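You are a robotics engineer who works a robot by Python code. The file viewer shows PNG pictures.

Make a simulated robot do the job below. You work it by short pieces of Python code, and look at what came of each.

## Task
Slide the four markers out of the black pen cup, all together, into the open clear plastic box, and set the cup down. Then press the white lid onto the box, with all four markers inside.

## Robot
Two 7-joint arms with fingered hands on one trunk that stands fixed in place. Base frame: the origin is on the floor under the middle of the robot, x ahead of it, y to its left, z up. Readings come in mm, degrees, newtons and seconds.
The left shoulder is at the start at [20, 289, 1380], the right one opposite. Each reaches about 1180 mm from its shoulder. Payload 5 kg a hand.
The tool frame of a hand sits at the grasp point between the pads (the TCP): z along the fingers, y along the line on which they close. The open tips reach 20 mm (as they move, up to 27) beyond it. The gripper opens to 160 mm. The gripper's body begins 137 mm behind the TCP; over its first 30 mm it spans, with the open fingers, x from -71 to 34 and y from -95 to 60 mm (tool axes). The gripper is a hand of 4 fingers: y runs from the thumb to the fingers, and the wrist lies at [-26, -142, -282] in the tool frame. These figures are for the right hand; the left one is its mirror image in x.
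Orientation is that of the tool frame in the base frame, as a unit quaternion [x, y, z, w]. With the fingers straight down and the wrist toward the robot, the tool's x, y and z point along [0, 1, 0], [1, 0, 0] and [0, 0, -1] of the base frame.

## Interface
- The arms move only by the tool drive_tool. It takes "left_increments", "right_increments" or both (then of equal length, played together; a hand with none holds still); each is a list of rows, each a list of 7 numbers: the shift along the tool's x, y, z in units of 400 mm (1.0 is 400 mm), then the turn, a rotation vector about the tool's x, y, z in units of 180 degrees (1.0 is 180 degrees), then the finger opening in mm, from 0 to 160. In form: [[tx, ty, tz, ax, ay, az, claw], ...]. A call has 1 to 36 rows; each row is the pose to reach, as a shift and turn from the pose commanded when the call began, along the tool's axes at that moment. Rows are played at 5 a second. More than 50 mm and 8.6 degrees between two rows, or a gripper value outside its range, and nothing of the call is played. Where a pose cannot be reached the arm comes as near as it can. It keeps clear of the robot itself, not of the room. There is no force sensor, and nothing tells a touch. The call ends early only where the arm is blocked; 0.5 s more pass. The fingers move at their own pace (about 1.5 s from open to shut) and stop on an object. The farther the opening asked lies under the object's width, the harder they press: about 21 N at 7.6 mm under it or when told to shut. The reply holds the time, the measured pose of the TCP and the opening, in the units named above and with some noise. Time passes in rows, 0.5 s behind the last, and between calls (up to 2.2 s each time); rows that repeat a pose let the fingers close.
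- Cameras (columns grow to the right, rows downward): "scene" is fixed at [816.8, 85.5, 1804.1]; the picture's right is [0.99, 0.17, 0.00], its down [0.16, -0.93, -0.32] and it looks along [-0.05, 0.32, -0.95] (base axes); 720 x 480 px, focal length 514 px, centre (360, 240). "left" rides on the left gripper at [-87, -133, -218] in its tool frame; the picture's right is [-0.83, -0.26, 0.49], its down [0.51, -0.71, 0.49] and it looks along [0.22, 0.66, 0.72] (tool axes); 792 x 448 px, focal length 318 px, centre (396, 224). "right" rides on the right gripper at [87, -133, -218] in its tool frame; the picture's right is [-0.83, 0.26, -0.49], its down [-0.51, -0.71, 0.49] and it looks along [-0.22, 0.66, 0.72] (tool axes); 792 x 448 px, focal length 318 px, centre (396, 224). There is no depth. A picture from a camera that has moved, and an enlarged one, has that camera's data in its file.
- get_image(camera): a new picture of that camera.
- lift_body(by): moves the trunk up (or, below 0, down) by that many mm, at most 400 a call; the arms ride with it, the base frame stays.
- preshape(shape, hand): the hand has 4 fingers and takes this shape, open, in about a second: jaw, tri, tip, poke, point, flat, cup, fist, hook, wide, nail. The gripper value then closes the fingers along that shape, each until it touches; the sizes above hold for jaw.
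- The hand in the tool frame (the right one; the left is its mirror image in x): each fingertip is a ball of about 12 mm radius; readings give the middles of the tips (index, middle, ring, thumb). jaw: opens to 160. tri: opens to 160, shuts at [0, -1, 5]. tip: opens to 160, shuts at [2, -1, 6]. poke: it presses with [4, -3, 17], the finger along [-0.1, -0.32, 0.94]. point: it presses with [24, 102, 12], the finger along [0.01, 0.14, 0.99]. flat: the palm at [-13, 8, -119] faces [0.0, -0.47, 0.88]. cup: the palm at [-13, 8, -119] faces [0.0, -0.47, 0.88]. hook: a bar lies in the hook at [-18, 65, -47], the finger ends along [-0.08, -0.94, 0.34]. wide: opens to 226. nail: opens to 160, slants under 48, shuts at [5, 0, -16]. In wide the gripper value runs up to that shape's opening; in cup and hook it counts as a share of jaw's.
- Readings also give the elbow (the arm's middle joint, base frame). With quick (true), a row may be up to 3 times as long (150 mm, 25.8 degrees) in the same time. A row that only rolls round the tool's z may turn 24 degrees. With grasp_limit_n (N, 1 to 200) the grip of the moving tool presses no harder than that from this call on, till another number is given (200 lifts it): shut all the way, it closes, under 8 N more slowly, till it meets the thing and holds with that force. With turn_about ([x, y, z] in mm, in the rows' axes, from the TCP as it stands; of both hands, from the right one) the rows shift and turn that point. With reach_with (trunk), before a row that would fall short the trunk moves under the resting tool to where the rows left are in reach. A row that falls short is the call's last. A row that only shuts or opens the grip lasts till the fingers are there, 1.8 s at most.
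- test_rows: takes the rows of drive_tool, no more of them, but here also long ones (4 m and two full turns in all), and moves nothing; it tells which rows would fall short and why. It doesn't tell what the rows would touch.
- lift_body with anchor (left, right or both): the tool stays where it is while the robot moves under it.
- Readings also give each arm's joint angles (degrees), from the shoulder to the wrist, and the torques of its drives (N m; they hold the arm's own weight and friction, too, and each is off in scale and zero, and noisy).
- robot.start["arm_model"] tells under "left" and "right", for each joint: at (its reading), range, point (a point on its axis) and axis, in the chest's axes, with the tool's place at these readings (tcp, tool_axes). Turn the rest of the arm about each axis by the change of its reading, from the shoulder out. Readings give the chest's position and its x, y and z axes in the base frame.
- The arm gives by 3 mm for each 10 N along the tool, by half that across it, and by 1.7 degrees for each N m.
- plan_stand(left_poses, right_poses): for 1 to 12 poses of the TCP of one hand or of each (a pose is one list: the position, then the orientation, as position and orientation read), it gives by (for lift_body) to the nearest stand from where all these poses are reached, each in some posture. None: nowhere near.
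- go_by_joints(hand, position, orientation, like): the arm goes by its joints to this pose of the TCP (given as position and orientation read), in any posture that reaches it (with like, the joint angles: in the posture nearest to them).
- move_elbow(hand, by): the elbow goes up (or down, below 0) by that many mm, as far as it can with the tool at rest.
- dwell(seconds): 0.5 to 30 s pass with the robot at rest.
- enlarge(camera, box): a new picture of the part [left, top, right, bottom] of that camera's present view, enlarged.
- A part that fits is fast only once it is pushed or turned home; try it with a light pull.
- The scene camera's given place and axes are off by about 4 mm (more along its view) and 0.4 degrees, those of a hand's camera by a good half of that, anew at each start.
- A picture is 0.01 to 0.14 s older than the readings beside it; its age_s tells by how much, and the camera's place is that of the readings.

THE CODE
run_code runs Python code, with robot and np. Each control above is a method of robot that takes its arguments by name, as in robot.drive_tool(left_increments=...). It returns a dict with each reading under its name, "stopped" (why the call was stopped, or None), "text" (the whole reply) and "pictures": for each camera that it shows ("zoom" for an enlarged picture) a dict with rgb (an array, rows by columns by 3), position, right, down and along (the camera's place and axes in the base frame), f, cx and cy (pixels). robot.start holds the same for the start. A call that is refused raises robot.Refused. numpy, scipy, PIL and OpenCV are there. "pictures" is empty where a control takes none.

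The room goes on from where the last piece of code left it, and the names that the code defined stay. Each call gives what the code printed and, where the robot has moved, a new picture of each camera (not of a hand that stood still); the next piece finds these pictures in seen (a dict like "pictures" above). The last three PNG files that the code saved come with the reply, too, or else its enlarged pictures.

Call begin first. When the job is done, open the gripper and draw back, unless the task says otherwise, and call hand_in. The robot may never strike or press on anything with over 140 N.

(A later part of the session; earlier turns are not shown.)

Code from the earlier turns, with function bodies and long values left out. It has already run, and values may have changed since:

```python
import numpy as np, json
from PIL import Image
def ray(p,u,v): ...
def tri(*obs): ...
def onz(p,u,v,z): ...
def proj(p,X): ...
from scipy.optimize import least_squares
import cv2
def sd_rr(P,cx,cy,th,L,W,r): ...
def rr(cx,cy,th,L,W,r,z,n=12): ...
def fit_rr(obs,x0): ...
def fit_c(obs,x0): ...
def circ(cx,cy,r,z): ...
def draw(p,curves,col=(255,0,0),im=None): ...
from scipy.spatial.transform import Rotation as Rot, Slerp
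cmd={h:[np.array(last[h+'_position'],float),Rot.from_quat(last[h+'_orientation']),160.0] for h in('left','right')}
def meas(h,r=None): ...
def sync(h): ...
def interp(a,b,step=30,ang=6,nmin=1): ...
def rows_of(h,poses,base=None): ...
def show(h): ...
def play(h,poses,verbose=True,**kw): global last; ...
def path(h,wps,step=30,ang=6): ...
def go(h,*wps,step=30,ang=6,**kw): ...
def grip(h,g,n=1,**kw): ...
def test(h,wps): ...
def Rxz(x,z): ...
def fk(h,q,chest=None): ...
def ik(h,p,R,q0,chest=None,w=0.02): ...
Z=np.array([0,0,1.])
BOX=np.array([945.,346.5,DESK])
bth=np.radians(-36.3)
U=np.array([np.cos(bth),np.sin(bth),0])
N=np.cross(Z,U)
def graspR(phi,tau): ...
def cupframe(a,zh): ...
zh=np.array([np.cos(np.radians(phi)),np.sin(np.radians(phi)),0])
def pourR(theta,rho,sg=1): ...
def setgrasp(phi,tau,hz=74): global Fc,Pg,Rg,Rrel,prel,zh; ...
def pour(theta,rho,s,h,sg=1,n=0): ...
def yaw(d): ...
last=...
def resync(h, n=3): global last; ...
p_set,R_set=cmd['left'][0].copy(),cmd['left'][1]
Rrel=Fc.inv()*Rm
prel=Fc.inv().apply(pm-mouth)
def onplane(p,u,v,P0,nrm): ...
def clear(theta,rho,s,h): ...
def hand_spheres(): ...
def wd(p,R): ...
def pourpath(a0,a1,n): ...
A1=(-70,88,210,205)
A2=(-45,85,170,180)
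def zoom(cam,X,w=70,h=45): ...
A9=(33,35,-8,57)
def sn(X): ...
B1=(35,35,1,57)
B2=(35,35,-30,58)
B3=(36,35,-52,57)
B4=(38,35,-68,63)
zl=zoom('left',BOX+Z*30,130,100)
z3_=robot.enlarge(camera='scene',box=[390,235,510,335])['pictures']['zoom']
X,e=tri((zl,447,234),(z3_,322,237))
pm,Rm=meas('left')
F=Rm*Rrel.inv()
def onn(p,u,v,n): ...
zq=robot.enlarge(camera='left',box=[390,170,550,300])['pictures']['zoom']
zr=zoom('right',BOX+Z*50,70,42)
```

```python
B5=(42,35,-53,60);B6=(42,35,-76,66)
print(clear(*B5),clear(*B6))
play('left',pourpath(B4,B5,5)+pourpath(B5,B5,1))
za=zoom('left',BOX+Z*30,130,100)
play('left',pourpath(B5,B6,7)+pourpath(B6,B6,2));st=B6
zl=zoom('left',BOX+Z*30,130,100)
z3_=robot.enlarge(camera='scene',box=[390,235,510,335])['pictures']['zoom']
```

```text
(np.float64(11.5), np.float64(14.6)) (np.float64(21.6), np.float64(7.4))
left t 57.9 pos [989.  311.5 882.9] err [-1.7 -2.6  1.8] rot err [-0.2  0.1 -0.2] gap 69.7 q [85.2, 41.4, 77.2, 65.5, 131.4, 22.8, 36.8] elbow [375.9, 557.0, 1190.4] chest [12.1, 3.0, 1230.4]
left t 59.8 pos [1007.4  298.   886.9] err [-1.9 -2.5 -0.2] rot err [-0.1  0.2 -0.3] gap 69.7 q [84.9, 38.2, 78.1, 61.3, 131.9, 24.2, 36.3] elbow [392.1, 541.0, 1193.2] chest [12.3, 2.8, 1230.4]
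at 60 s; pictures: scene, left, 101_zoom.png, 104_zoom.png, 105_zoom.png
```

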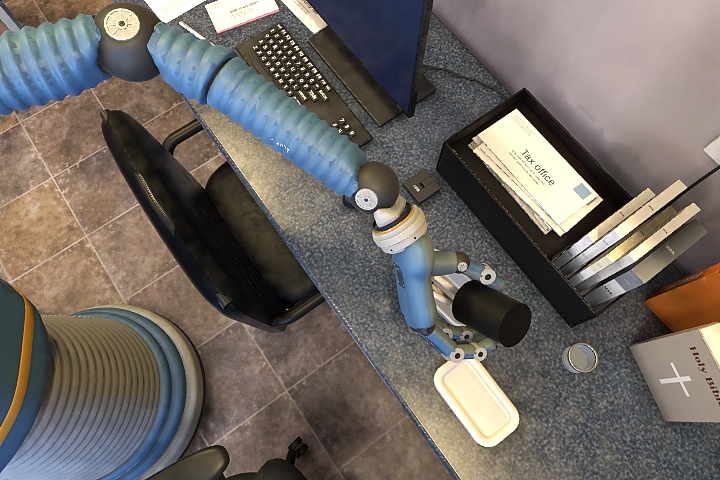

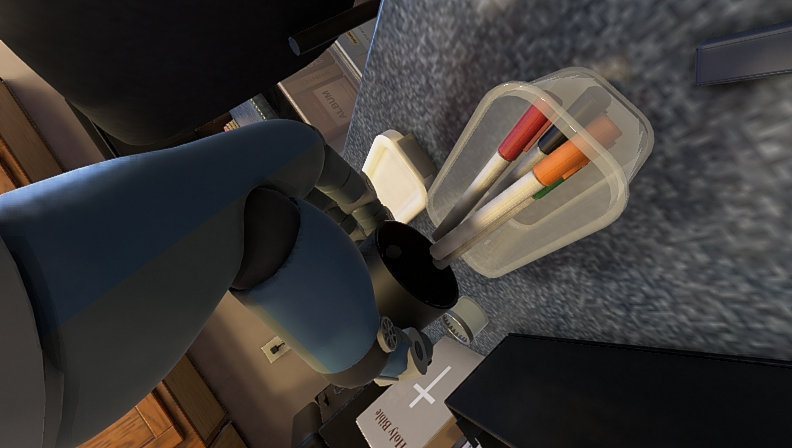

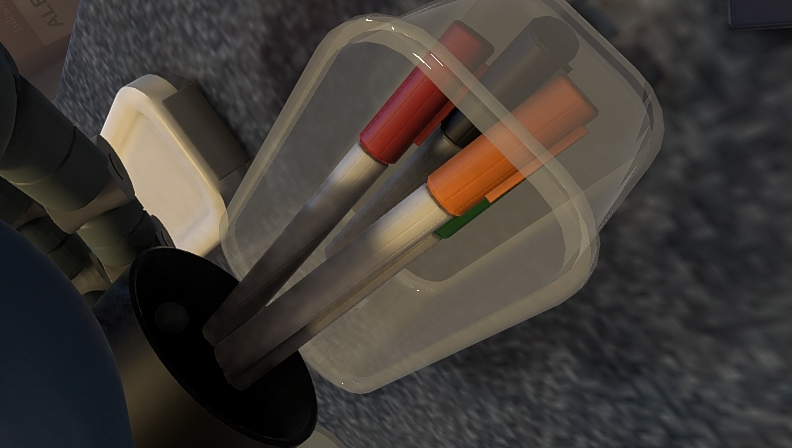

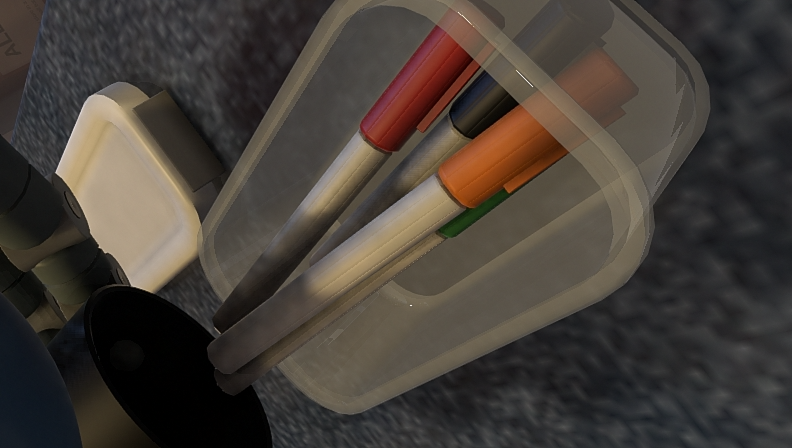

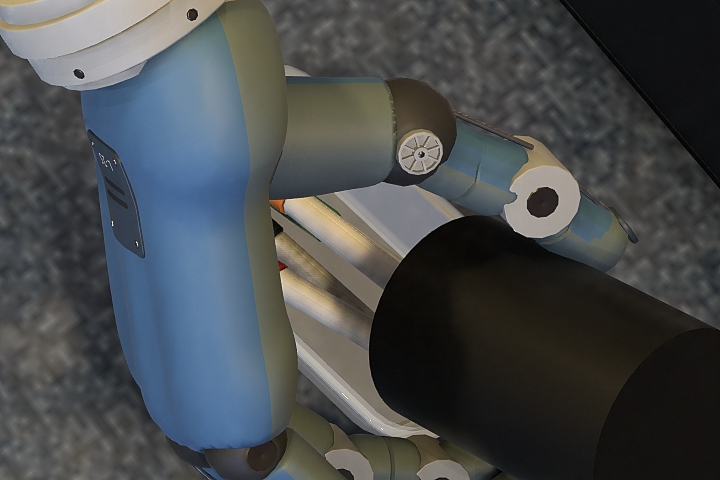

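```python
zq=robot.enlarge(camera='left',box=[340,190,530,330])['pictures']['zoom']
g=(255*(zq['rgb']/255.)**0.55).astype(np.uint8);zq2=dict(zq);zq2['rgb']=g
Image.fromarray(g).save('a.png')
pm,Rm=meas('left');F=Rm*Rrel.inv();m=pm-F.apply(prel)
im=draw(zq2,[rr(BOX[0],BOX[1],bth,162,90,25,822.5)]);im=draw(zq2,[m+F.apply(circ(0,0,40.5,0))],(0,255,0),im)
Image.fromarray(im).save('b.png')
im=draw(z3_,[rr(BOX[0],BOX[1],bth,162,90,25,822.5)]);im=draw(z3_,[m+F.apply(circ(0,0,40.5,0)),m+F.apply(circ(0,0,40.5,-108))],(0,255,0),im)
Image.fromarray(im).save('c.png')
```

```text
at 60 s; pictures: a.png, b.png, c.png
```

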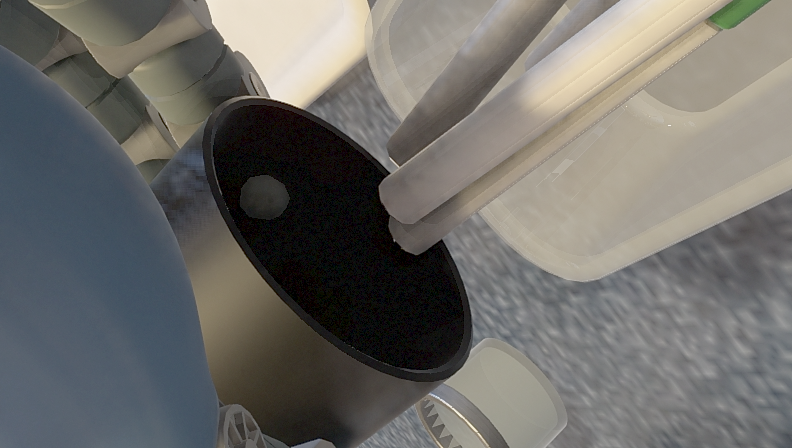

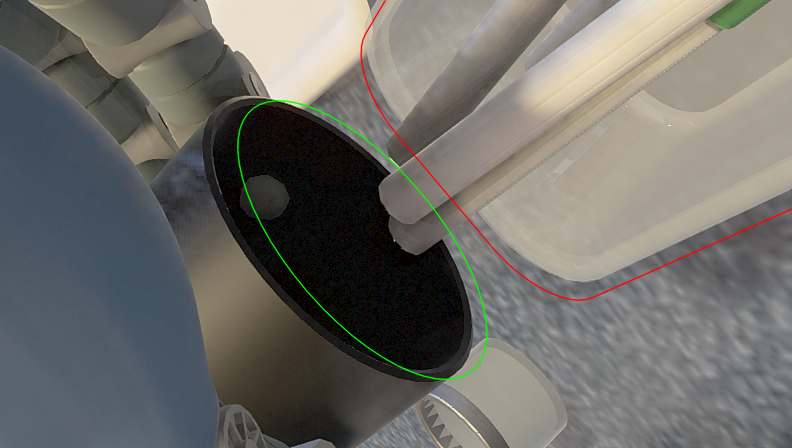

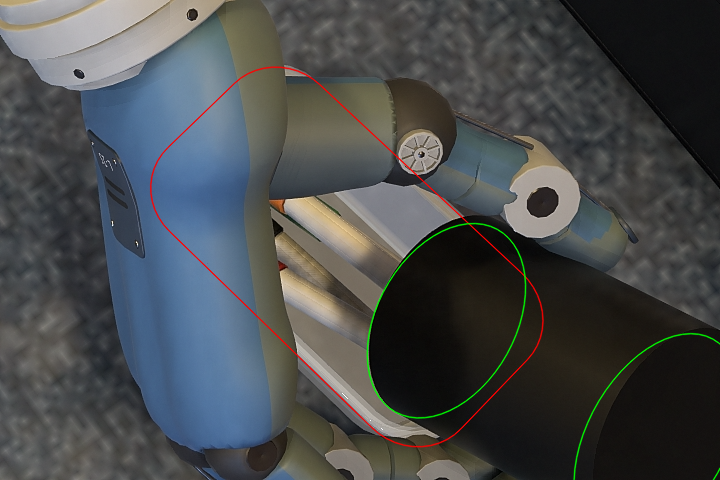

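```python
def cdist(p,curve,uv):
    c=proj(p,curve);a=c[:-1];b=c[1:];out=[]
    for q in np.array(uv,float):
        t=np.clip(((q-a)*(b-a)).sum(1)/np.maximum(((b-a)**2).sum(1),1e-9),0,1);d=np.linalg.norm(a+t[:,None]*(b-a)-q,axis=1);out.append(d.min())
    return np.array(out)*np.linalg.norm(curve.mean(0)-p['position'])/p['f']
obs=[(zq,[(203,145),(211,113),(245,97),(290,105),(335,130),(385,172),(452,258),(470,310),(468,355),(450,377),(420,381),(370,367),(310,326),(250,262),(215,197)]),
     (z3_,[(370,350),(378,300),(405,250),(440,224),(465,215),(377,386),(400,410)])]
def mk(x): return m+x[:3]+(F*Rot.from_rotvec([x[3],x[4],0])).apply(circ(0,0,x[5],0))
r=least_squares(lambda x:np.concatenate([cdist(p,mk(x),uv) for p,uv in obs]),[0,0,2,0,0,40.5],x_scale=[1,1,1,.02,.02,1]);print(r.x,np.degrees(r.x[3:5]),np.abs(r.fun).mean())
c=mk(r.x);print('lip',sn(c[np.argmin(c[:,2])]),'model',sn((m+F.apply(circ(0,0,40.5,0)))[np.argmin(c[:,2])]))
ob2=[(zq,[(368,45),(375,80),(400,118),(480,210),(530,258),(580,281),(620,272),(700,237),(790,197)]),(zl,[(199,245),(215,195),(270,110),(330,18),(345,413),(450,378),(600,300),(640,262),(652,215),(625,160),(560,90),(500,32)])]
def mb(x): c=rr(BOX[0]+x[0],BOX[1]+x[1],bth+x[3],162+x[4],90+x[4],25,822.5+x[2]);return np.vstack([c,c[:1]])
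r2=least_squares(lambda x:np.concatenate([cdist(p,mb(x),uv) for p,uv in ob2]+[[x[4]*0.5]]),[0,0,1,0,0],x_scale=[1,1,1,.02,1]);print(r2.x,np.degrees(r2.x[3]),np.abs(r2.fun).mean(),sn(BOX+r2.x[:3]))
```

```text
[-3.9 -0.2  5.8 -0.  -0.1 40.3] [-1.4 -3.5] 0.9269596627682479
lip [-71.2  -2.7  71.2] model [-75.5  -0.1  66.2]
[-7.8  3.2  0.1 -0.  -1.9] -0.1176095732682548 0.6761755254904048 [ 8.2 -2.   0.1]
at 60 s; pictures: none, as the robot has not moved
```

```python
B7=(42,35,-87,62)
print(clear(*B7))
play('left',pourpath(B6,B7,4)+pourpath(B7,B7,1));st=B7
def gam(z,name,g=0.6):
    Image.fromarray((255*(z['rgb']/255.)**g).astype(np.uint8)).save(name)
zl=zoom('left',BOX+Z*30,140,105);gam(zl,'a.png')
z3_=robot.enlarge(camera='scene',box=[390,235,510,335])['pictures']['zoom'];gam(z3_,'b.png',0.8)
```

```text
(np.float64(23.9), np.float64(6.9))
left t 61.0 pos [1016.   291.7  882.7] err [-2.1 -2.3 -0.4] rot err [-0.1  0.2 -0.3] gap 69.6 q [84.1, 36.6, 79.0, 58.9, 132.4, 24.8, 35.3] elbow [395.7, 528.9, 1183.9] chest [12.4, 2.7, 1230.4]
at 61 s; pictures: scene, left, a.png, b.png
```

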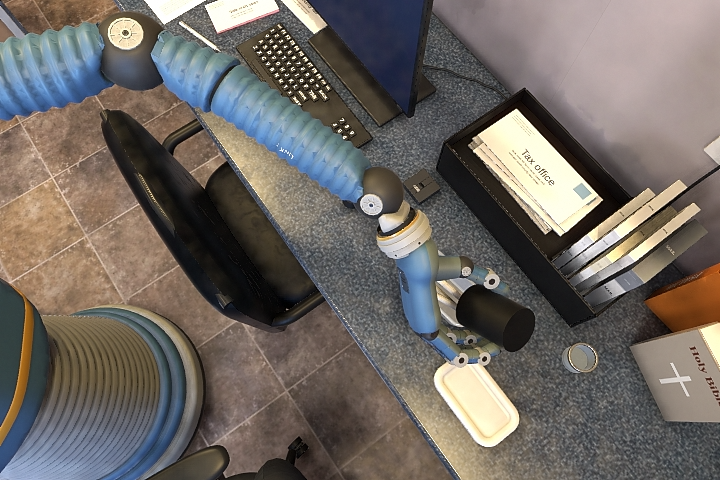

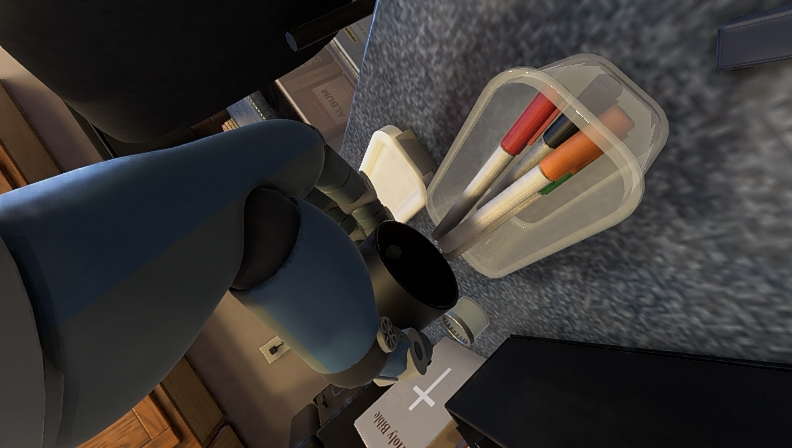

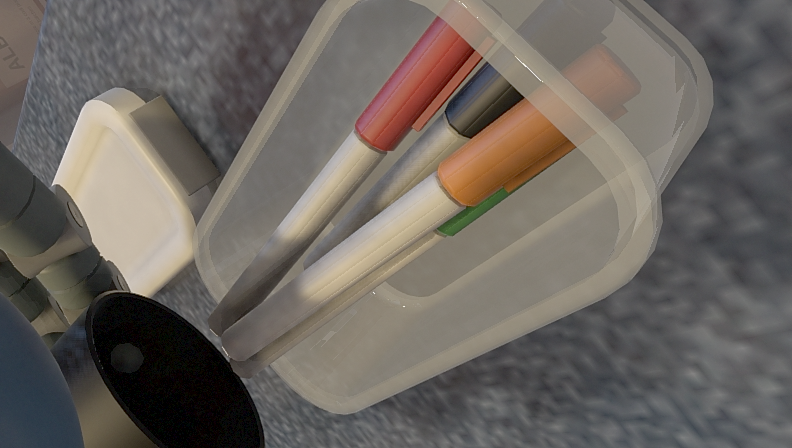

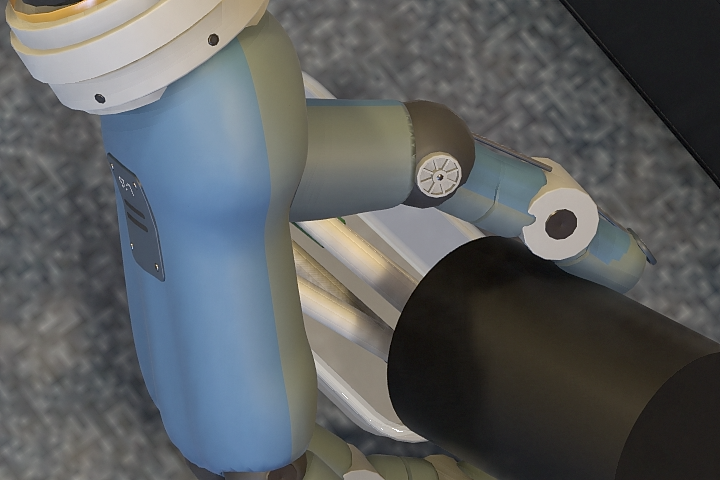

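```python
B8=(42,35,-87,59.5);B9=(42,35,-75,59.5)
print(clear(*B8),clear(*B9))
play('left',pourpath(B7,B8,1)+pourpath(B8,B9,5)+pourpath(B9,B9,1));st=B9
zl=zoom('left',BOX+Z*30,140,105);gam(zl,'a.png')
z3_=robot.enlarge(camera='scene',box=[390,235,510,335])['pictures']['zoom'];gam(z3_,'b.png',0.8)
```

```text
(np.float64(22.1), np.float64(5.0)) (np.float64(15.5), np.float64(2.6))
left t 62.7 pos [1006.8  300.3  881.5] err [-1.6 -0.8  0.9] rot err [-0.2  0.1 -0.2] gap 69.6 q [84.2, 38.3, 78.6, 61.3, 131.9, 23.9, 35.7] elbow [387.3, 541.6, 1185.4] chest [12.2, 2.8, 1230.4]
at 63 s; pictures: scene, left, a.png, b.png
```

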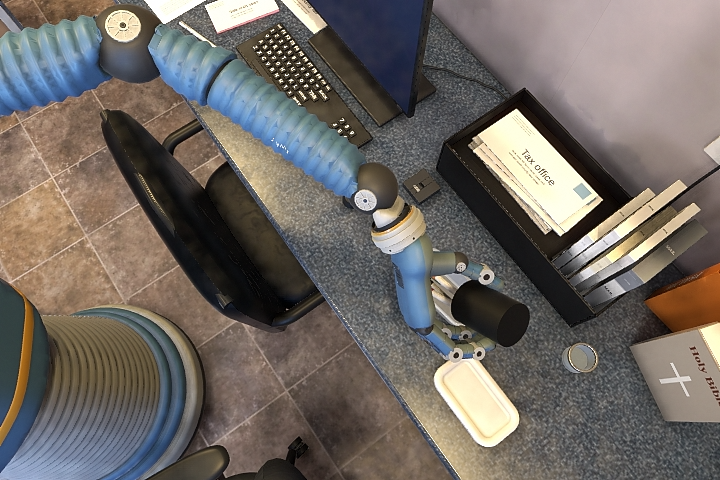

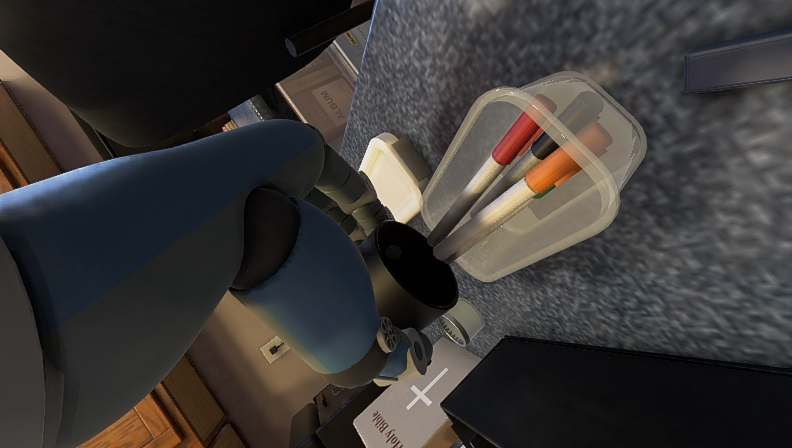

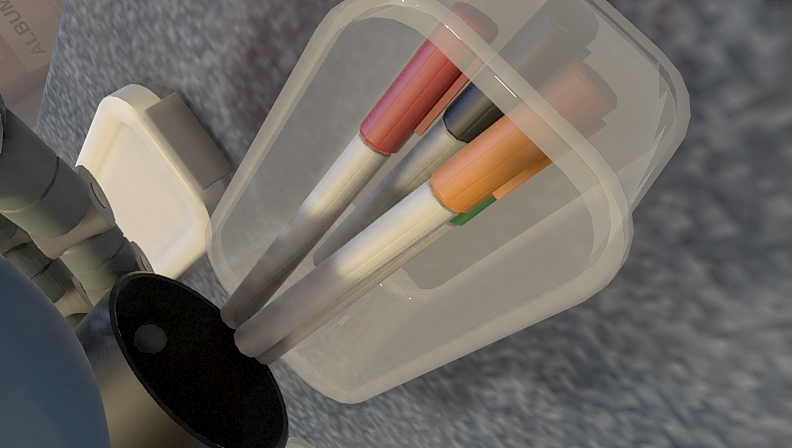

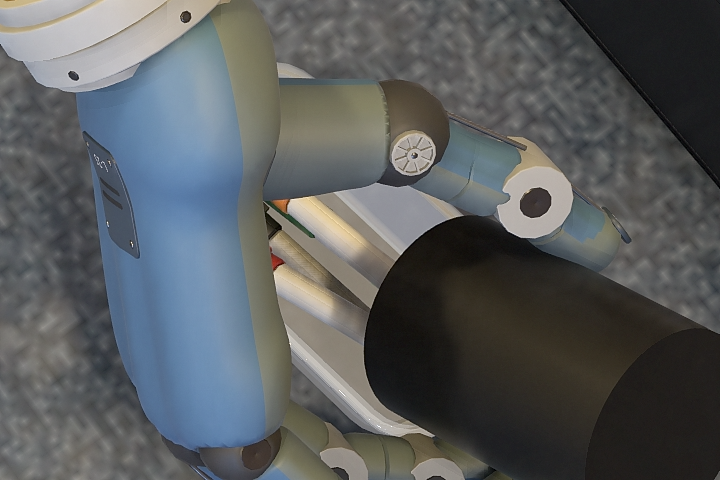

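```python
B10=(42,35,-68,59.5);B11=(42,35,-90,75)
play('left',pourpath(B9,B10,3)+pourpath(B10,B10,1))
zl=zoom('left',BOX+Z*30,140,105);gam(zl,'a.png')
play('left',pourpath(B10,(42,35,-80,61),2)+pourpath((42,35,-80,61),B11,2));st=B11
zl=zoom('left',BOX+Z*30,140,105);gam(zl,'b.png')
z3_=robot.enlarge(camera='scene',box=[390,235,510,335])['pictures']['zoom'];gam(z3_,'c.png',0.8)
```

```text
left t 63.6 pos [1000.7  304.   881.9] err [-2.1 -1.2  1.3] rot err [-0.2  0.1 -0.2] gap 69.6 q [84.4, 39.3, 78.3, 62.6, 131.7, 23.6, 36.1] elbow [384.8, 548.1, 1186.4] chest [12.1, 2.9, 1230.4]
left t 64.9 pos [1019.5  290.6  898.1] err [-1.  -1.6  2. ] rot err [-0.1  0.3 -0.3] gap 69.6 q [85.3, 36.4, 78.7, 58.7, 131.9, 25.7, 36.6] elbow [399.9, 525.9, 1190.1] chest [12.2, 2.6, 1230.5]
at 65 s; pictures: scene, left, a.png, b.png, c.png
```

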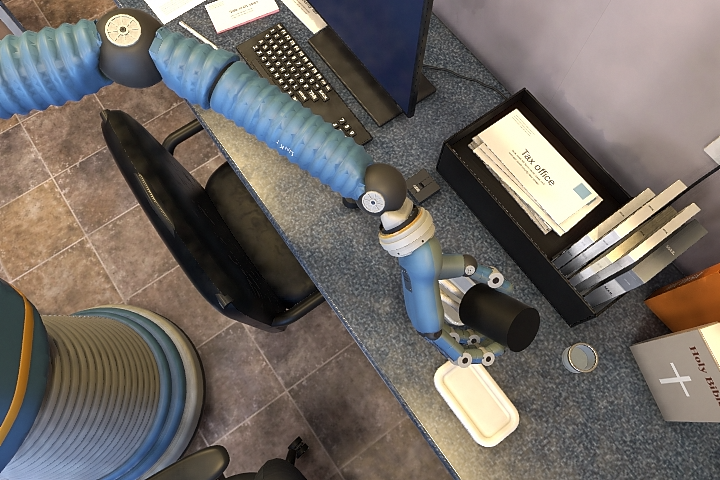

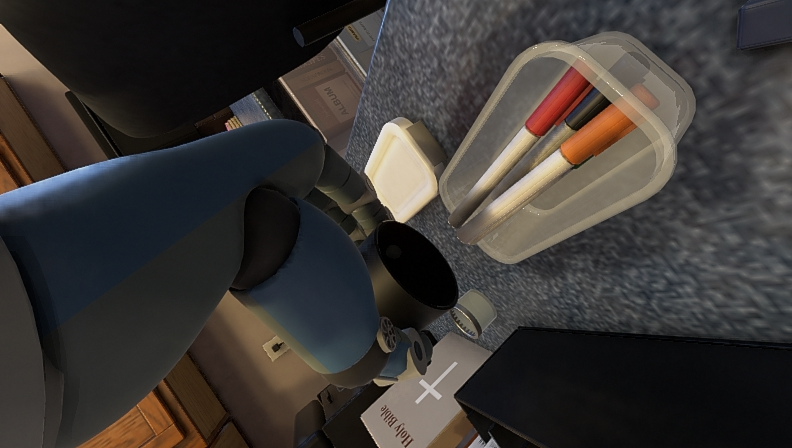

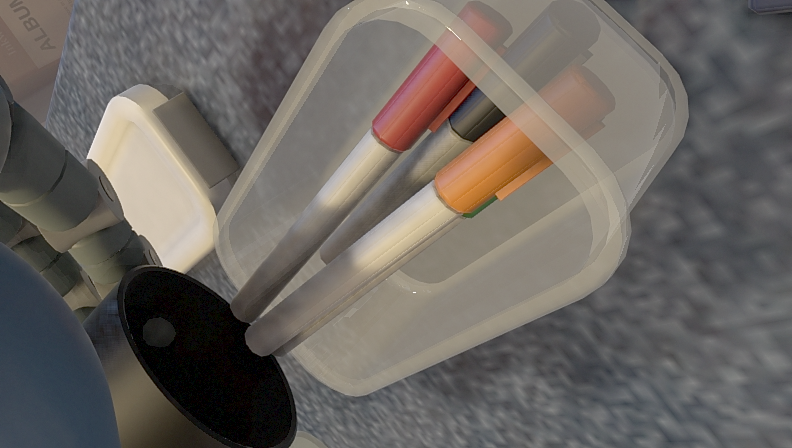

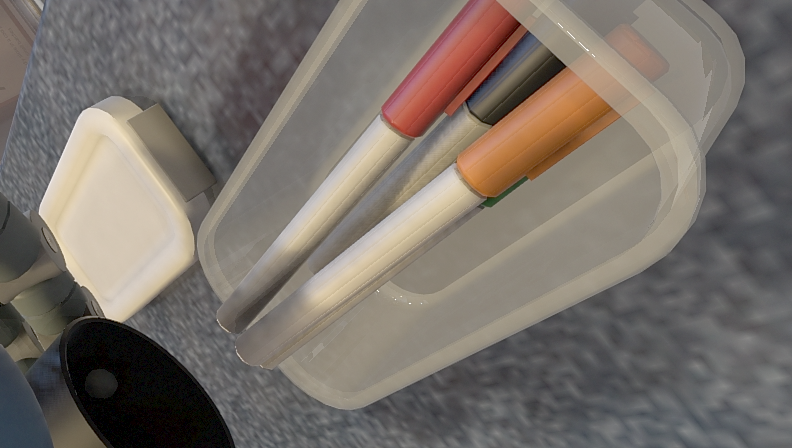

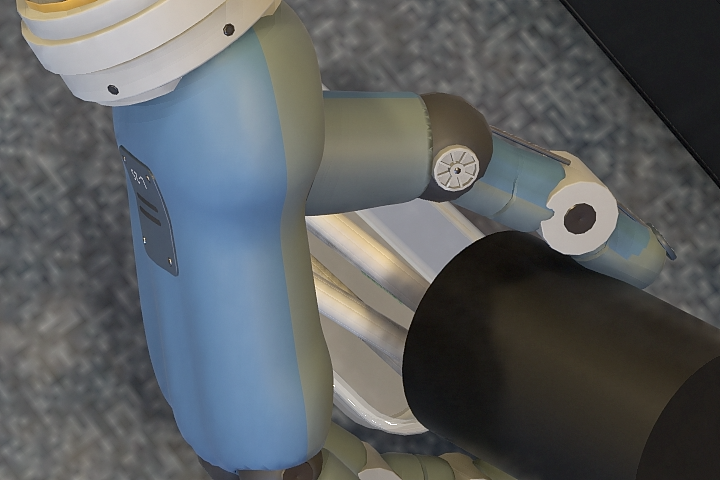

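```python
C_1=(35,40,-60,150)
ps=pourpath(B11,C_1,5)+pourpath(C_1,(0,60,60,170),7)+pourpath((0,60,60,170),A2,8)+pourpath(A2,A1,5)
play('left',ps)
go('left',(p_set+Z*100,R_set),step=20,ang=5)
zs=robot.enlarge(camera='scene',box=[390,235,510,335])['pictures']['zoom'];gam(zs,'a.png',0.9)
zr=zoom('right',BOX+Z*40,66,38);gam(zr,'b.png',0.8)
```

```text
left t 70.8 pos [818.2 439.1 949.3] err [-0.5 -2.2  2.7] rot err [ 0.3 -0.1 -0.1] gap 69.6 q [107.7, -1.0, 19.1, 66.2, 99.1, 86.7, 55.7] elbow [457.5, 267.4, 1338.8] chest [9.8, 1.2, 1228.7]
left t 73.1 pos [760.9 405.3 932.6] err [-0.  -3.5  0.6] rot err [ 0.1 -0.   0.1] gap 69.5 q [107.5, -7.1, 15.4, 77.2, 97.3, 92.4, 51.0] elbow [451.8, 222.8, 1332.2] chest [11.8, 0.9, 1228.8]
at 73 s; pictures: scene, left, a.png, b.png
```

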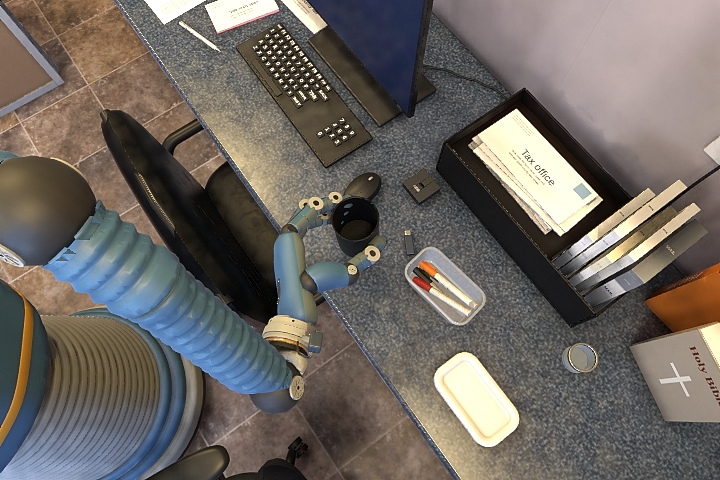

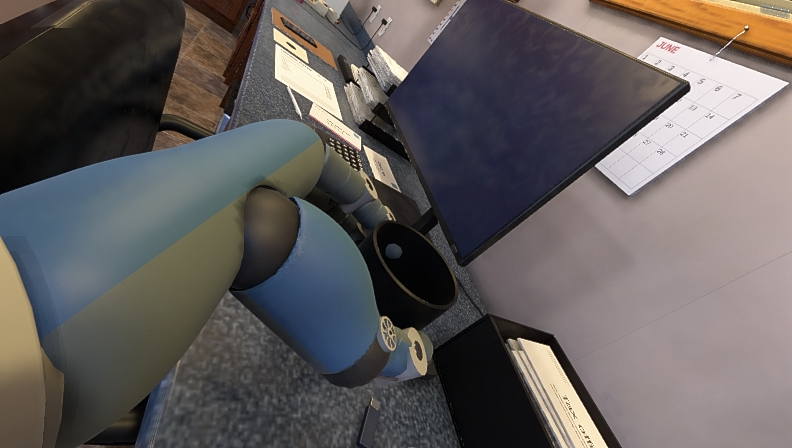

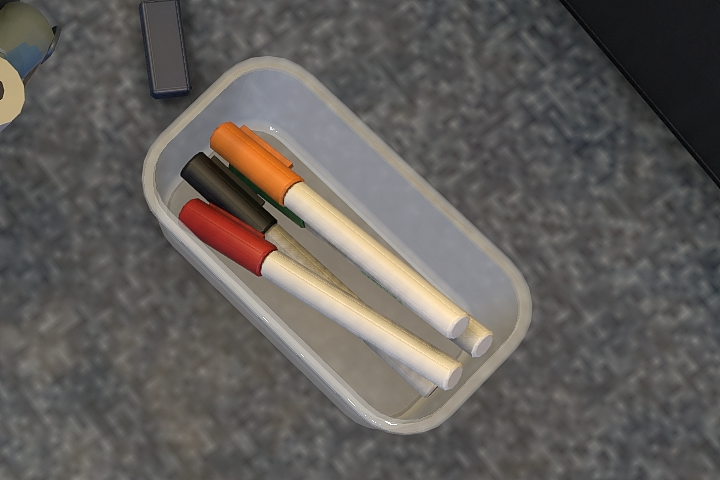

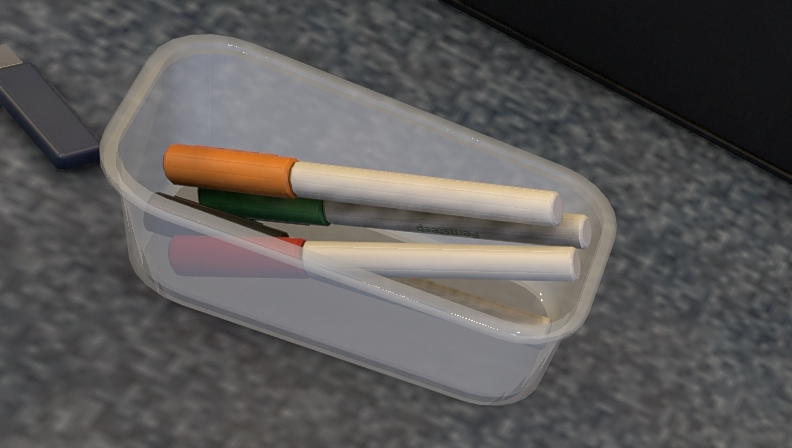

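```python
for nm,a,b in (('orange front',(217,136),(167,163)),('orange tail',(458,327),(557,207)),('green tail',(482,345),(583,231)),('red front',(186,212),(171,256)),('red tail',(451,378),(574,264)),('black front',(188,166),(149,211))):
    X,e=tri((zs,*a),(zr,*b));print(nm,sn(X),e)
print('green front', sn(onplane(zr,202,203,BOX+N*8,N)))
bo=[(zs,[(143,182),(148,160),(190,112),(240,65),(265,56),(295,64),(380,140),(460,217),(520,275),(532,305),(525,338),(480,386),(438,426),(410,434),(380,428),(150,207)]),
(zr,[(100,155),(110,120),(160,48),(205,34),(240,38),(400,105),(560,170),(605,195),(617,225),(600,290),(575,335),(545,344),(500,336),(300,262),(130,196),(108,180)])]
bx2,e=fit_rr(bo,[938,351,bth,162,90,25,822]);print(bx2.round(2),np.degrees(bx2[2]),e,sn(np.array([*bx2[:2],bx2[6]])))
bi=[(zs,[(156,182),(165,155),(200,118),(245,74),(268,69),(295,78),(400,175),(505,275),(519,305),(513,332),(470,378),(432,415),(405,421)])]
def f(x): return sd_rr(np.array([onz(zs,u,v,bx2[6]) for u,v in bi[0][1]]),x[0],x[1],bx2[2],x[2],x[3],x[4])
print(least_squares(f,[938,351,152,80,20]).x)
```

```text
orange front [77.2  9.1 18.4] [2.3, 2.3]
orange tail [-51.4   4.6  74.6] [1.5, 1.5]
green tail [-62.6   9.9  62. ] [1.9, 1.9]
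red front [ 64.7 -21.5   5.7] [2.5, 2.5]
red tail [-63.2  -9.5  64. ] [1.6, 1.6]
black front [77.6 -6.5  7.7] [2.0, 2.0]
green front [66.7  8.   4.7]
[939.9 352.6  -0.7 164.2  90.2  25.  817. ] -37.19897472968708 1.536625537803615 [ 7.7  1.9 52. ]
[941.9 351.7 151.5  79.1  19.5]
at 73 s; pictures: none, as the robot has not moved
```

```python
resync('left',2)
tgt=np.array([759.8,408.5,833.0])
go('left',(tgt+Z*15,R_set),step=15)
e=meas('left')[0]-cmd['left'][0];e[2]=np.clip(e[2],-1,1)
go('left',(tgt-e+Z*3,None),(tgt-e-Z*0.5,None),step=3)
print(last['left_joint torques'])
grip('left',80,n=2,verbose=False);grip('left',95,n=1,verbose=False);grip('left',122,n=2)
zz=robot.enlarge(camera='scene',box=[270,160,430,320])
```

```text
left t 75.9 pos [759.9 408.6 849.2] err [0.1 0.1 1.2] rot err [ 0.2  0.1 -0.1] gap 69.5 q [97.8, -7.7, 13.9, 69.9, 95.5, 91.4, 52.8] elbow [463.0, 219.2, 1254.1] chest [11.9, 0.8, 1228.8]
left t 77.5 pos [758.7 409.3 832.9] err [-1.   0.9  1.4] rot err [ 0.2  0.1 -0.3] gap 69.5 q [96.0, -7.7, 13.7, 68.3, 95.1, 91.2, 53.0] elbow [462.3, 219.3, 1240.5] chest [11.5, 0.7, 1228.9]
[47.12, -0.12, 0.06, -9.99, -2.06, 4.04, -0.33]
left t 80.5 pos [759.2 409.  832.2] err [-0.5  0.6  0.7] rot err [ 0.2  0.1 -0.3] gap 122.9 q [95.9, -7.7, 13.7, 68.3, 95.1, 91.1, 53.1] elbow [462.2, 220.1, 1241.8] chest [11.7, 0.8, 1228.8]
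at 81 s; pictures: scene, left, 139_zoom.png
```

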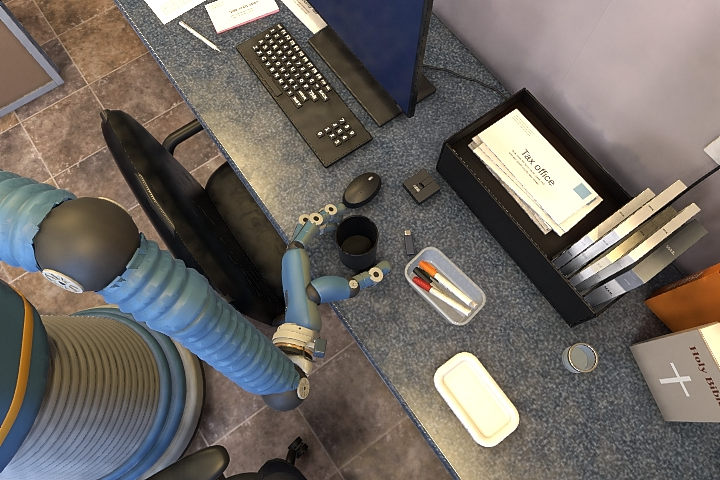

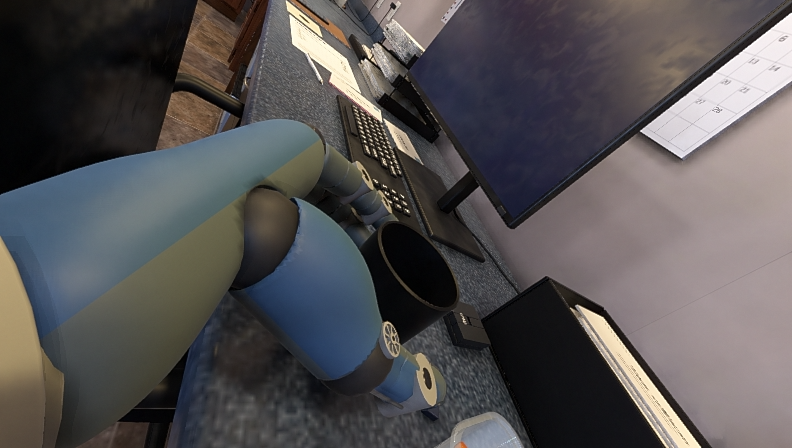

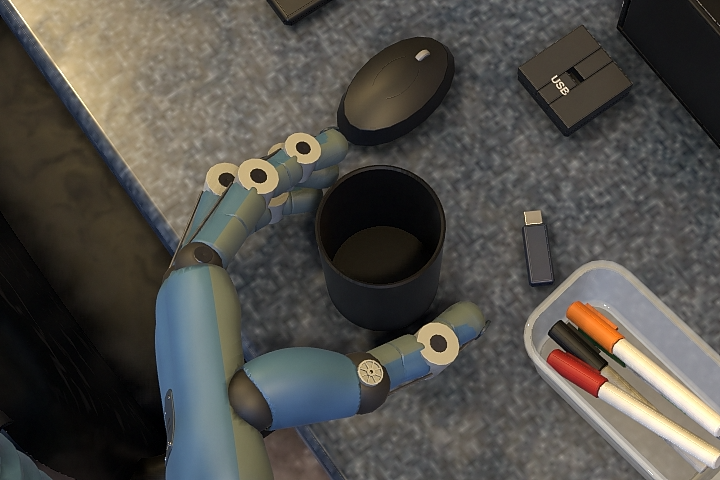

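```python
go('left',(cmd['left'][0]+Z*40-zh*8,None,135),(cmd['left'][0]+Z*200-zh*15,None,135),step=25)
last=robot.preshape(shape='poke',hand='left');print(last['text'])
def Ryz(y,z):
    z=np.array(z,float);z/=np.linalg.norm(z);y=np.array(y,float);y-=z*(y@z);y/=np.linalg.norm(y)
    return Rot.from_matrix(np.stack([np.cross(y,z),y,z],1))
yd=np.array([np.cos(np.radians(-15)),np.sin(np.radians(-15)),0])
Rp=Ryz(yd,-Z*np.cos(np.radians(15))+yd*np.sin(np.radians(15)))
print('finger dir',Rp.apply([0.1,-0.32,0.94]).round(2)*10)
def W(s,n,h): return BOX-U*s+N*n+Z*h
TIP=np.array([-4,-3,17.])
hov=W(-30,0,150)-Rp.apply(TIP)
ps=path('left',[(hov+Z*60,Rp),(hov,Rp)],30,6)
q=np.array(last['left_joint angles'])
for p,R,g in ps[::4]+ps[-1:]:
    q,e=ik('left',p,R,q);pts=fk('left',q)[2];print(p,q,round(e,1),pts[3],pts[5])
print(robot.test_rows(left_increments=rows_of('left',ps))['text'])
```

```text
left t 82.9 pos [ 748.4  398.8 1031. ] err [-1.3  1.5 -0.5] rot err [-0.2  0.2 -0.3] gap 135.4 q [119.0, -5.8, 18.2, 85.6, 99.0, 94.2, 47.9] elbow [425.4, 234.7, 1415.2] chest [11.3, 0.8, 1228.4]
clock: 84.5
left_position: [749.5, 398.9, 1032.6]
left_orientation: [-0.328, 0.74, 0.236, 0.538]
left_finger_gap: 0.2
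left_shape: poke
left_fingertips: [[-3.9, 13.4, 7.9], [15.9, -5.0, -66.3], [44.8, -10.5, -83.1], [-69.2, 56.2, -46.4]]
left_joint angles: [119.1, -5.9, 18.2, 85.7, 98.9, 94.2, 48.1]
left_joint torques: [46.99, 2.53, -0.23, -11.21, -2.86, 4.57, -0.47]
left_elbow: [424.7, 232.3, 1417.4]
right_position: [850.4, -108.6, 1177.1]
right_orientation: [0.438, 0.899, 0.001, 0.002]
right_finger_gap: 121.7
right_shape: jaw
right_fingertips: [[10.4, 72.4, 7.6], [-19.1, 71.8, 6.1], [-47.4, 72.7, 0.1], [-0.7, -74.0, 4.1]]
right_joint angles: [139.6, -3.9, 4.0, 65.4, 27.9, -44.3, -47.5]
right_joint torques: [52.62, 5.77, 2.55, -21.37, 1.99, 2.51, 0.23]
right_elbow: [333.3, -258.1, 1543.9]
trunk travel left (down, up): [-232.0, 458.0]
chest position: [11.4, 0.6, 1228.5]
chest axes: [[1.0, -0.0001, -0.009], [0.0001, 1.0, 0.0], [0.009, 0.0, 1.0]]
finger dir [-0.4  1.1 -9.9]
[ 758.4  394.7 1029.9] [118.   -6.5  16.9  85.8  95.4  92.6  44.7] 0.0 [ 430.   223.1 1407.7] [ 657.7   99.1 1084.6]
[ 793.5  384.4 1023.6] [120.2  -8.3  12.   95.4  80.1  84.9  36.9] 0.0 [ 421.8  212.2 1421.8] [ 609.9  128.8 1062.2]
[ 828.5  374.1 1017.4] [123.1  -8.6   5.7 103.1  61.4  75.   30.5] 0.0 [ 412.   213.8 1441.6] [ 579.   184.1 1063.5]
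[ 863.6  363.8 1011.1] [126.1  -6.6  -1.4 106.2  38.7  63.   25.1] 0.0 [ 402.7  232.7 1462.9] [ 576.2  253.8 1087.3]
[ 898.7  353.6 1004.8] [128.4  -1.5  -6.4 102.   13.   47.7  20.3] 0.0 [ 395.   275.6 1480.3] [ 608.1  324.  1128.2]
[933.7 343.3 998.5] [128.5   9.2  -2.3  89.1 -15.8  25.9  15.7] 0.0 [ 389.9  356.7 1477.7] [ 675.3  380.9 1178.3]
[968.8 333.  992.2] [117.6  -5.2 -28.4  65.7 -82.   35.5  89.9] 0.0 [ 433.   259.4 1409.7] [ 772.1  412.9 1227.7]
[968.8 333.  932.2] [113.3  -4.2 -26.6  64.9 -76.2  33.8  82.8] 0.0 [ 446.   267.  1377.5] [ 772.2  412.9 1167.7]
every row is in reach
left fingertips at the last pose, as now bent (base frame): [[981.0, 326.0, 928.0], [950.0, 355.0, 995.0], [948.0, 386.0, 1010.0], [990.0, 256.0, 992.0]]
at 84 s; pictures: scene, left
```

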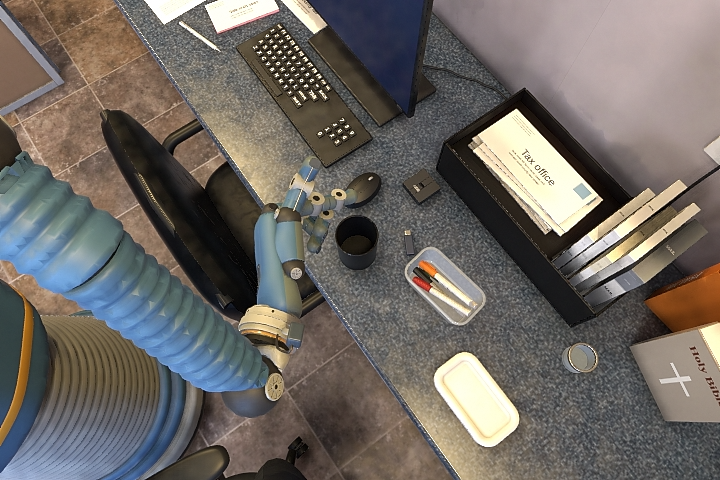

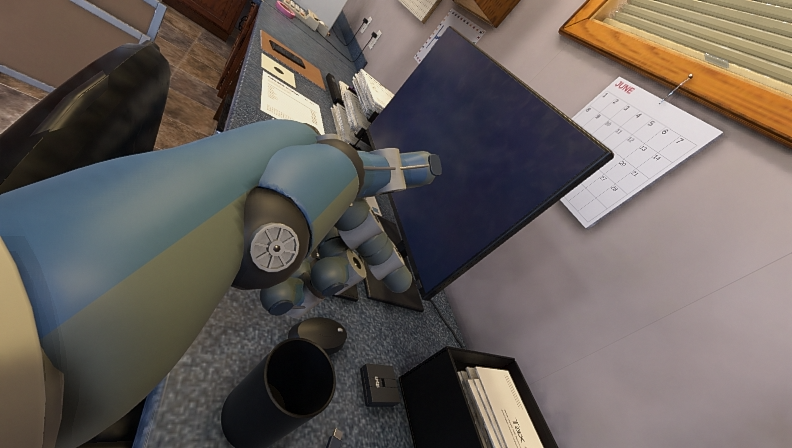

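```python
cmd['left'][2]=0.0
ps=path('left',[(hov+Z*60,Rp),(hov,Rp)],30,6)
play('left',ps)
print(last['left_fingertips'],last['left_finger_gap'])
zl=zoom('left',W(5,0,30),110,80);gam(zl,'a.png',0.8)
```

```text
left t 90.6 pos [967.4 336.7 933.1] err [-1.4  3.7  0.9] rot err [-0.1  0.1 -0.3] gap 0.2 q [113.6, 28.8, 30.8, 67.5, -48.4, -7.5, 1.2] elbow [398.3, 489.5, 1363.1] chest [11.1, 1.4, 1229.3]
[[-7.7, -11.9, 0.2], [16.3, -6.1, -72.9], [44.7, -10.8, -86.1], [-30.3, 18.0, -59.3]] 0.2
at 91 s; pictures: scene, left, a.png
```

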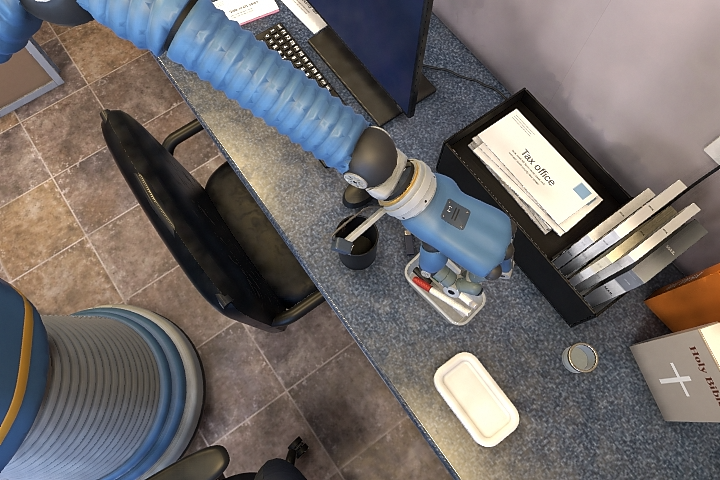

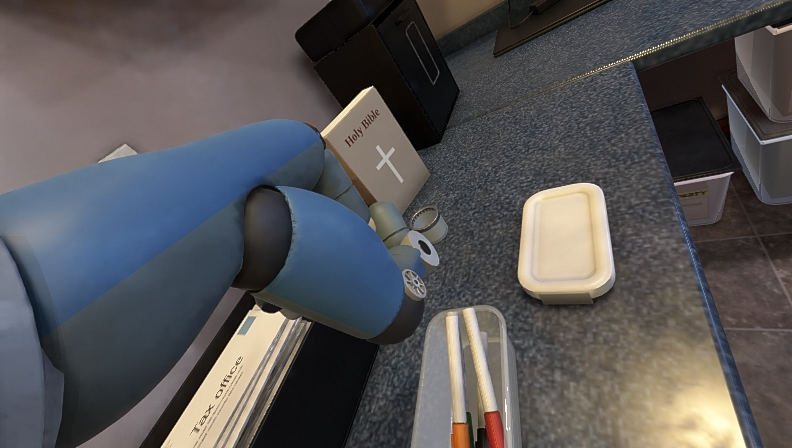

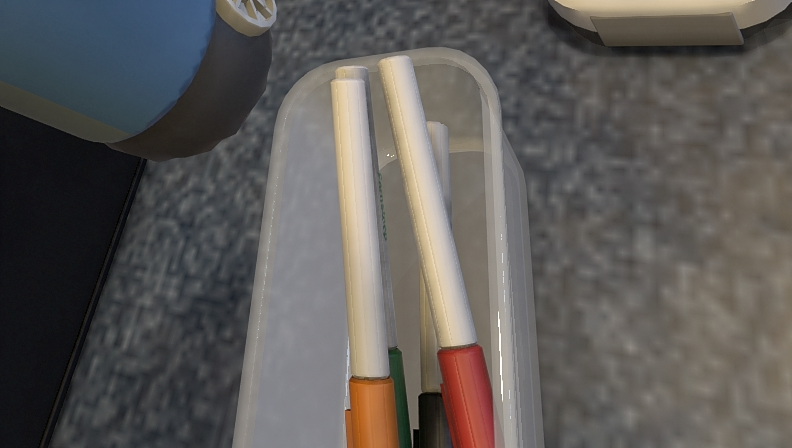

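```python
grip('left',160,n=6,grasp_limit_n=200)
print(last['left_fingertips'],last['left_finger_gap'])
resync('left',2)
print(last['left_fingertips'],last['left_finger_gap'])
```

```text
left t 97.5 pos [968.4 335.  932.8] err [-0.4  2.   0.6] rot err [-0.2  0.2 -0.3] gap 0.2 q [113.8, 28.5, 30.4, 67.6, -48.3, -7.3, 1.6] elbow [397.7, 487.3, 1365.0] chest [11.5, 1.5, 1229.2]
[[-7.7, -11.9, 0.2], [16.3, -6.1, -72.9], [44.7, -10.8, -86.1], [-30.3, 18.0, -59.3]] 0.2
[[-7.7, -11.9, 0.2], [16.3, -6.1, -72.9], [44.7, -10.8, -86.1], [-30.3, 18.0, -59.3]] 0.2
at 98 s; pictures: scene
```

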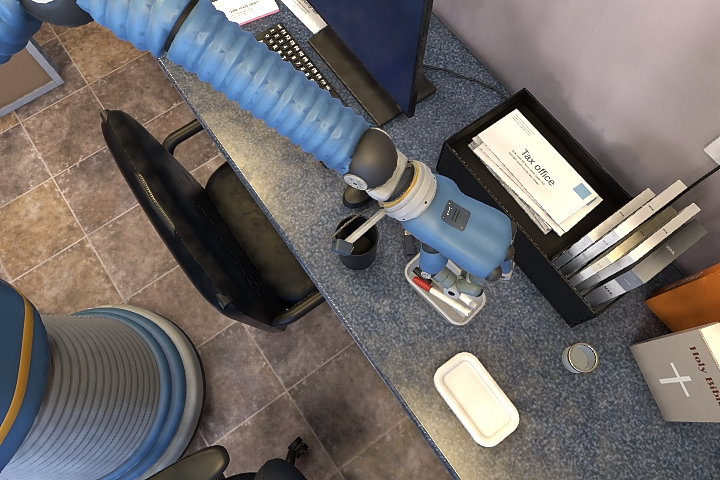

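```python
pm,Rm=meas('left');tp=pm+Rm.apply(last['left_fingertips']);print([sn(t) for t in tp])
zr=zoom('right',W(-10,0,130),130,80)
im=np.ascontiguousarray(zr['rgb'].copy())
for t in list(tp)+[pm+Rm.apply(TIP)]:
    u,v=proj(zr,t)[0];cv2.circle(im,(int(u),int(v)),3,(255,0,0),-1)
Image.fromarray(im).save('a.png')
```

```text
[array([-17.7,  -6.5, 164.6]), array([  3.3,  11.4, 236.6]), array([ 20.9,  35.1, 248.1]), array([-38.5, -22.5, 229.8])]
at 98 s; pictures: a.png
```

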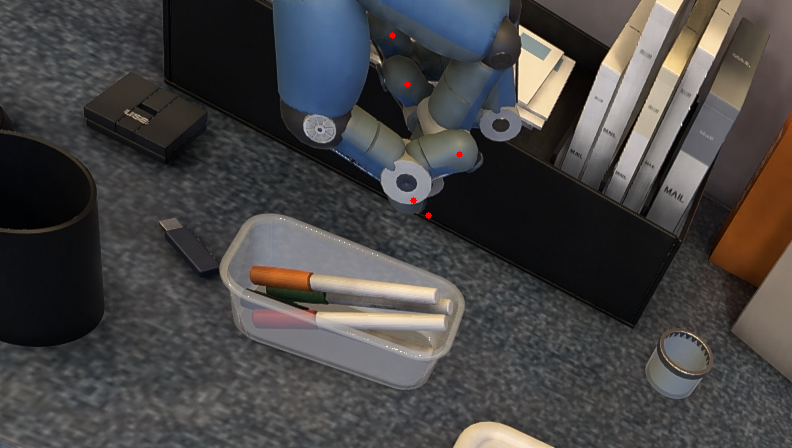

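```python
go('left',(cmd['left'][0]+Z*25-yd*80,None),step=30)
last=robot.preshape(shape='point',hand='left');last=robot.dwell(seconds=1.5)
print(last['left_fingertips'])
TIP=np.array(last['left_fingertips'][0])
yd=np.array([np.cos(np.radians(-25)),np.sin(np.radians(-25)),0])
Rp=Ryz(yd,-Z)
def tipto(s,n,h): return (W(s,n,h)-Rp.apply(TIP),Rp)
test('left',[tipto(-40,0,130),tipto(-40,0,45)])
go('left',tipto(-40,0,135),step=20,ang=4)
pm,Rm=meas('left');tp=pm+Rm.apply(last['left_fingertips']);print([sn(t) for t in tp])
zr=zoom('right',W(-10,0,100),110,65);gam(zr,'a.png',0.8)
```

```text
left t 99.6 pos [888.9 354.9 957.9] err [-2.3 -1.   0.1] rot err [-0.  -0.4  0.2] gap 0.2 q [127.7, 28.5, 14.9, 85.7, -45.9, 3.1, 5.8] elbow [357.1, 495.7, 1446.2] chest [10.7, 1.5, 1229.2]
[[-23.9, 100.0, 0.2], [17.0, -10.6, -90.5], [44.6, -15.2, -97.7], [-28.8, 47.9, -41.6]]
every row is in reach
left fingertips at the last pose, as now bent (base frame): [[977.0, 322.0, 810.0], [893.0, 406.0, 900.0], [901.0, 433.0, 908.0], [927.0, 339.0, 852.0]]
left t 104.2 pos [894.8 383.9 899.9] err [-1.9 -2.8 -0.3] rot err [0.1 0.1 0.3] gap 0.2 q [109.1, 36.6, 44.0, 63.9, -48.3, -31.5, -17.4] elbow [380.3, 538.3, 1331.4] chest [12.4, 2.6, 1230.1]
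[array([-40.2,  -3. , 134.5]), array([ 76.2,  14.9, 225.4]), array([ 86.2,  41. , 232.7]), array([  9.8, -18.2, 176.4])]
at 104 s; pictures: scene, left, a.png
```

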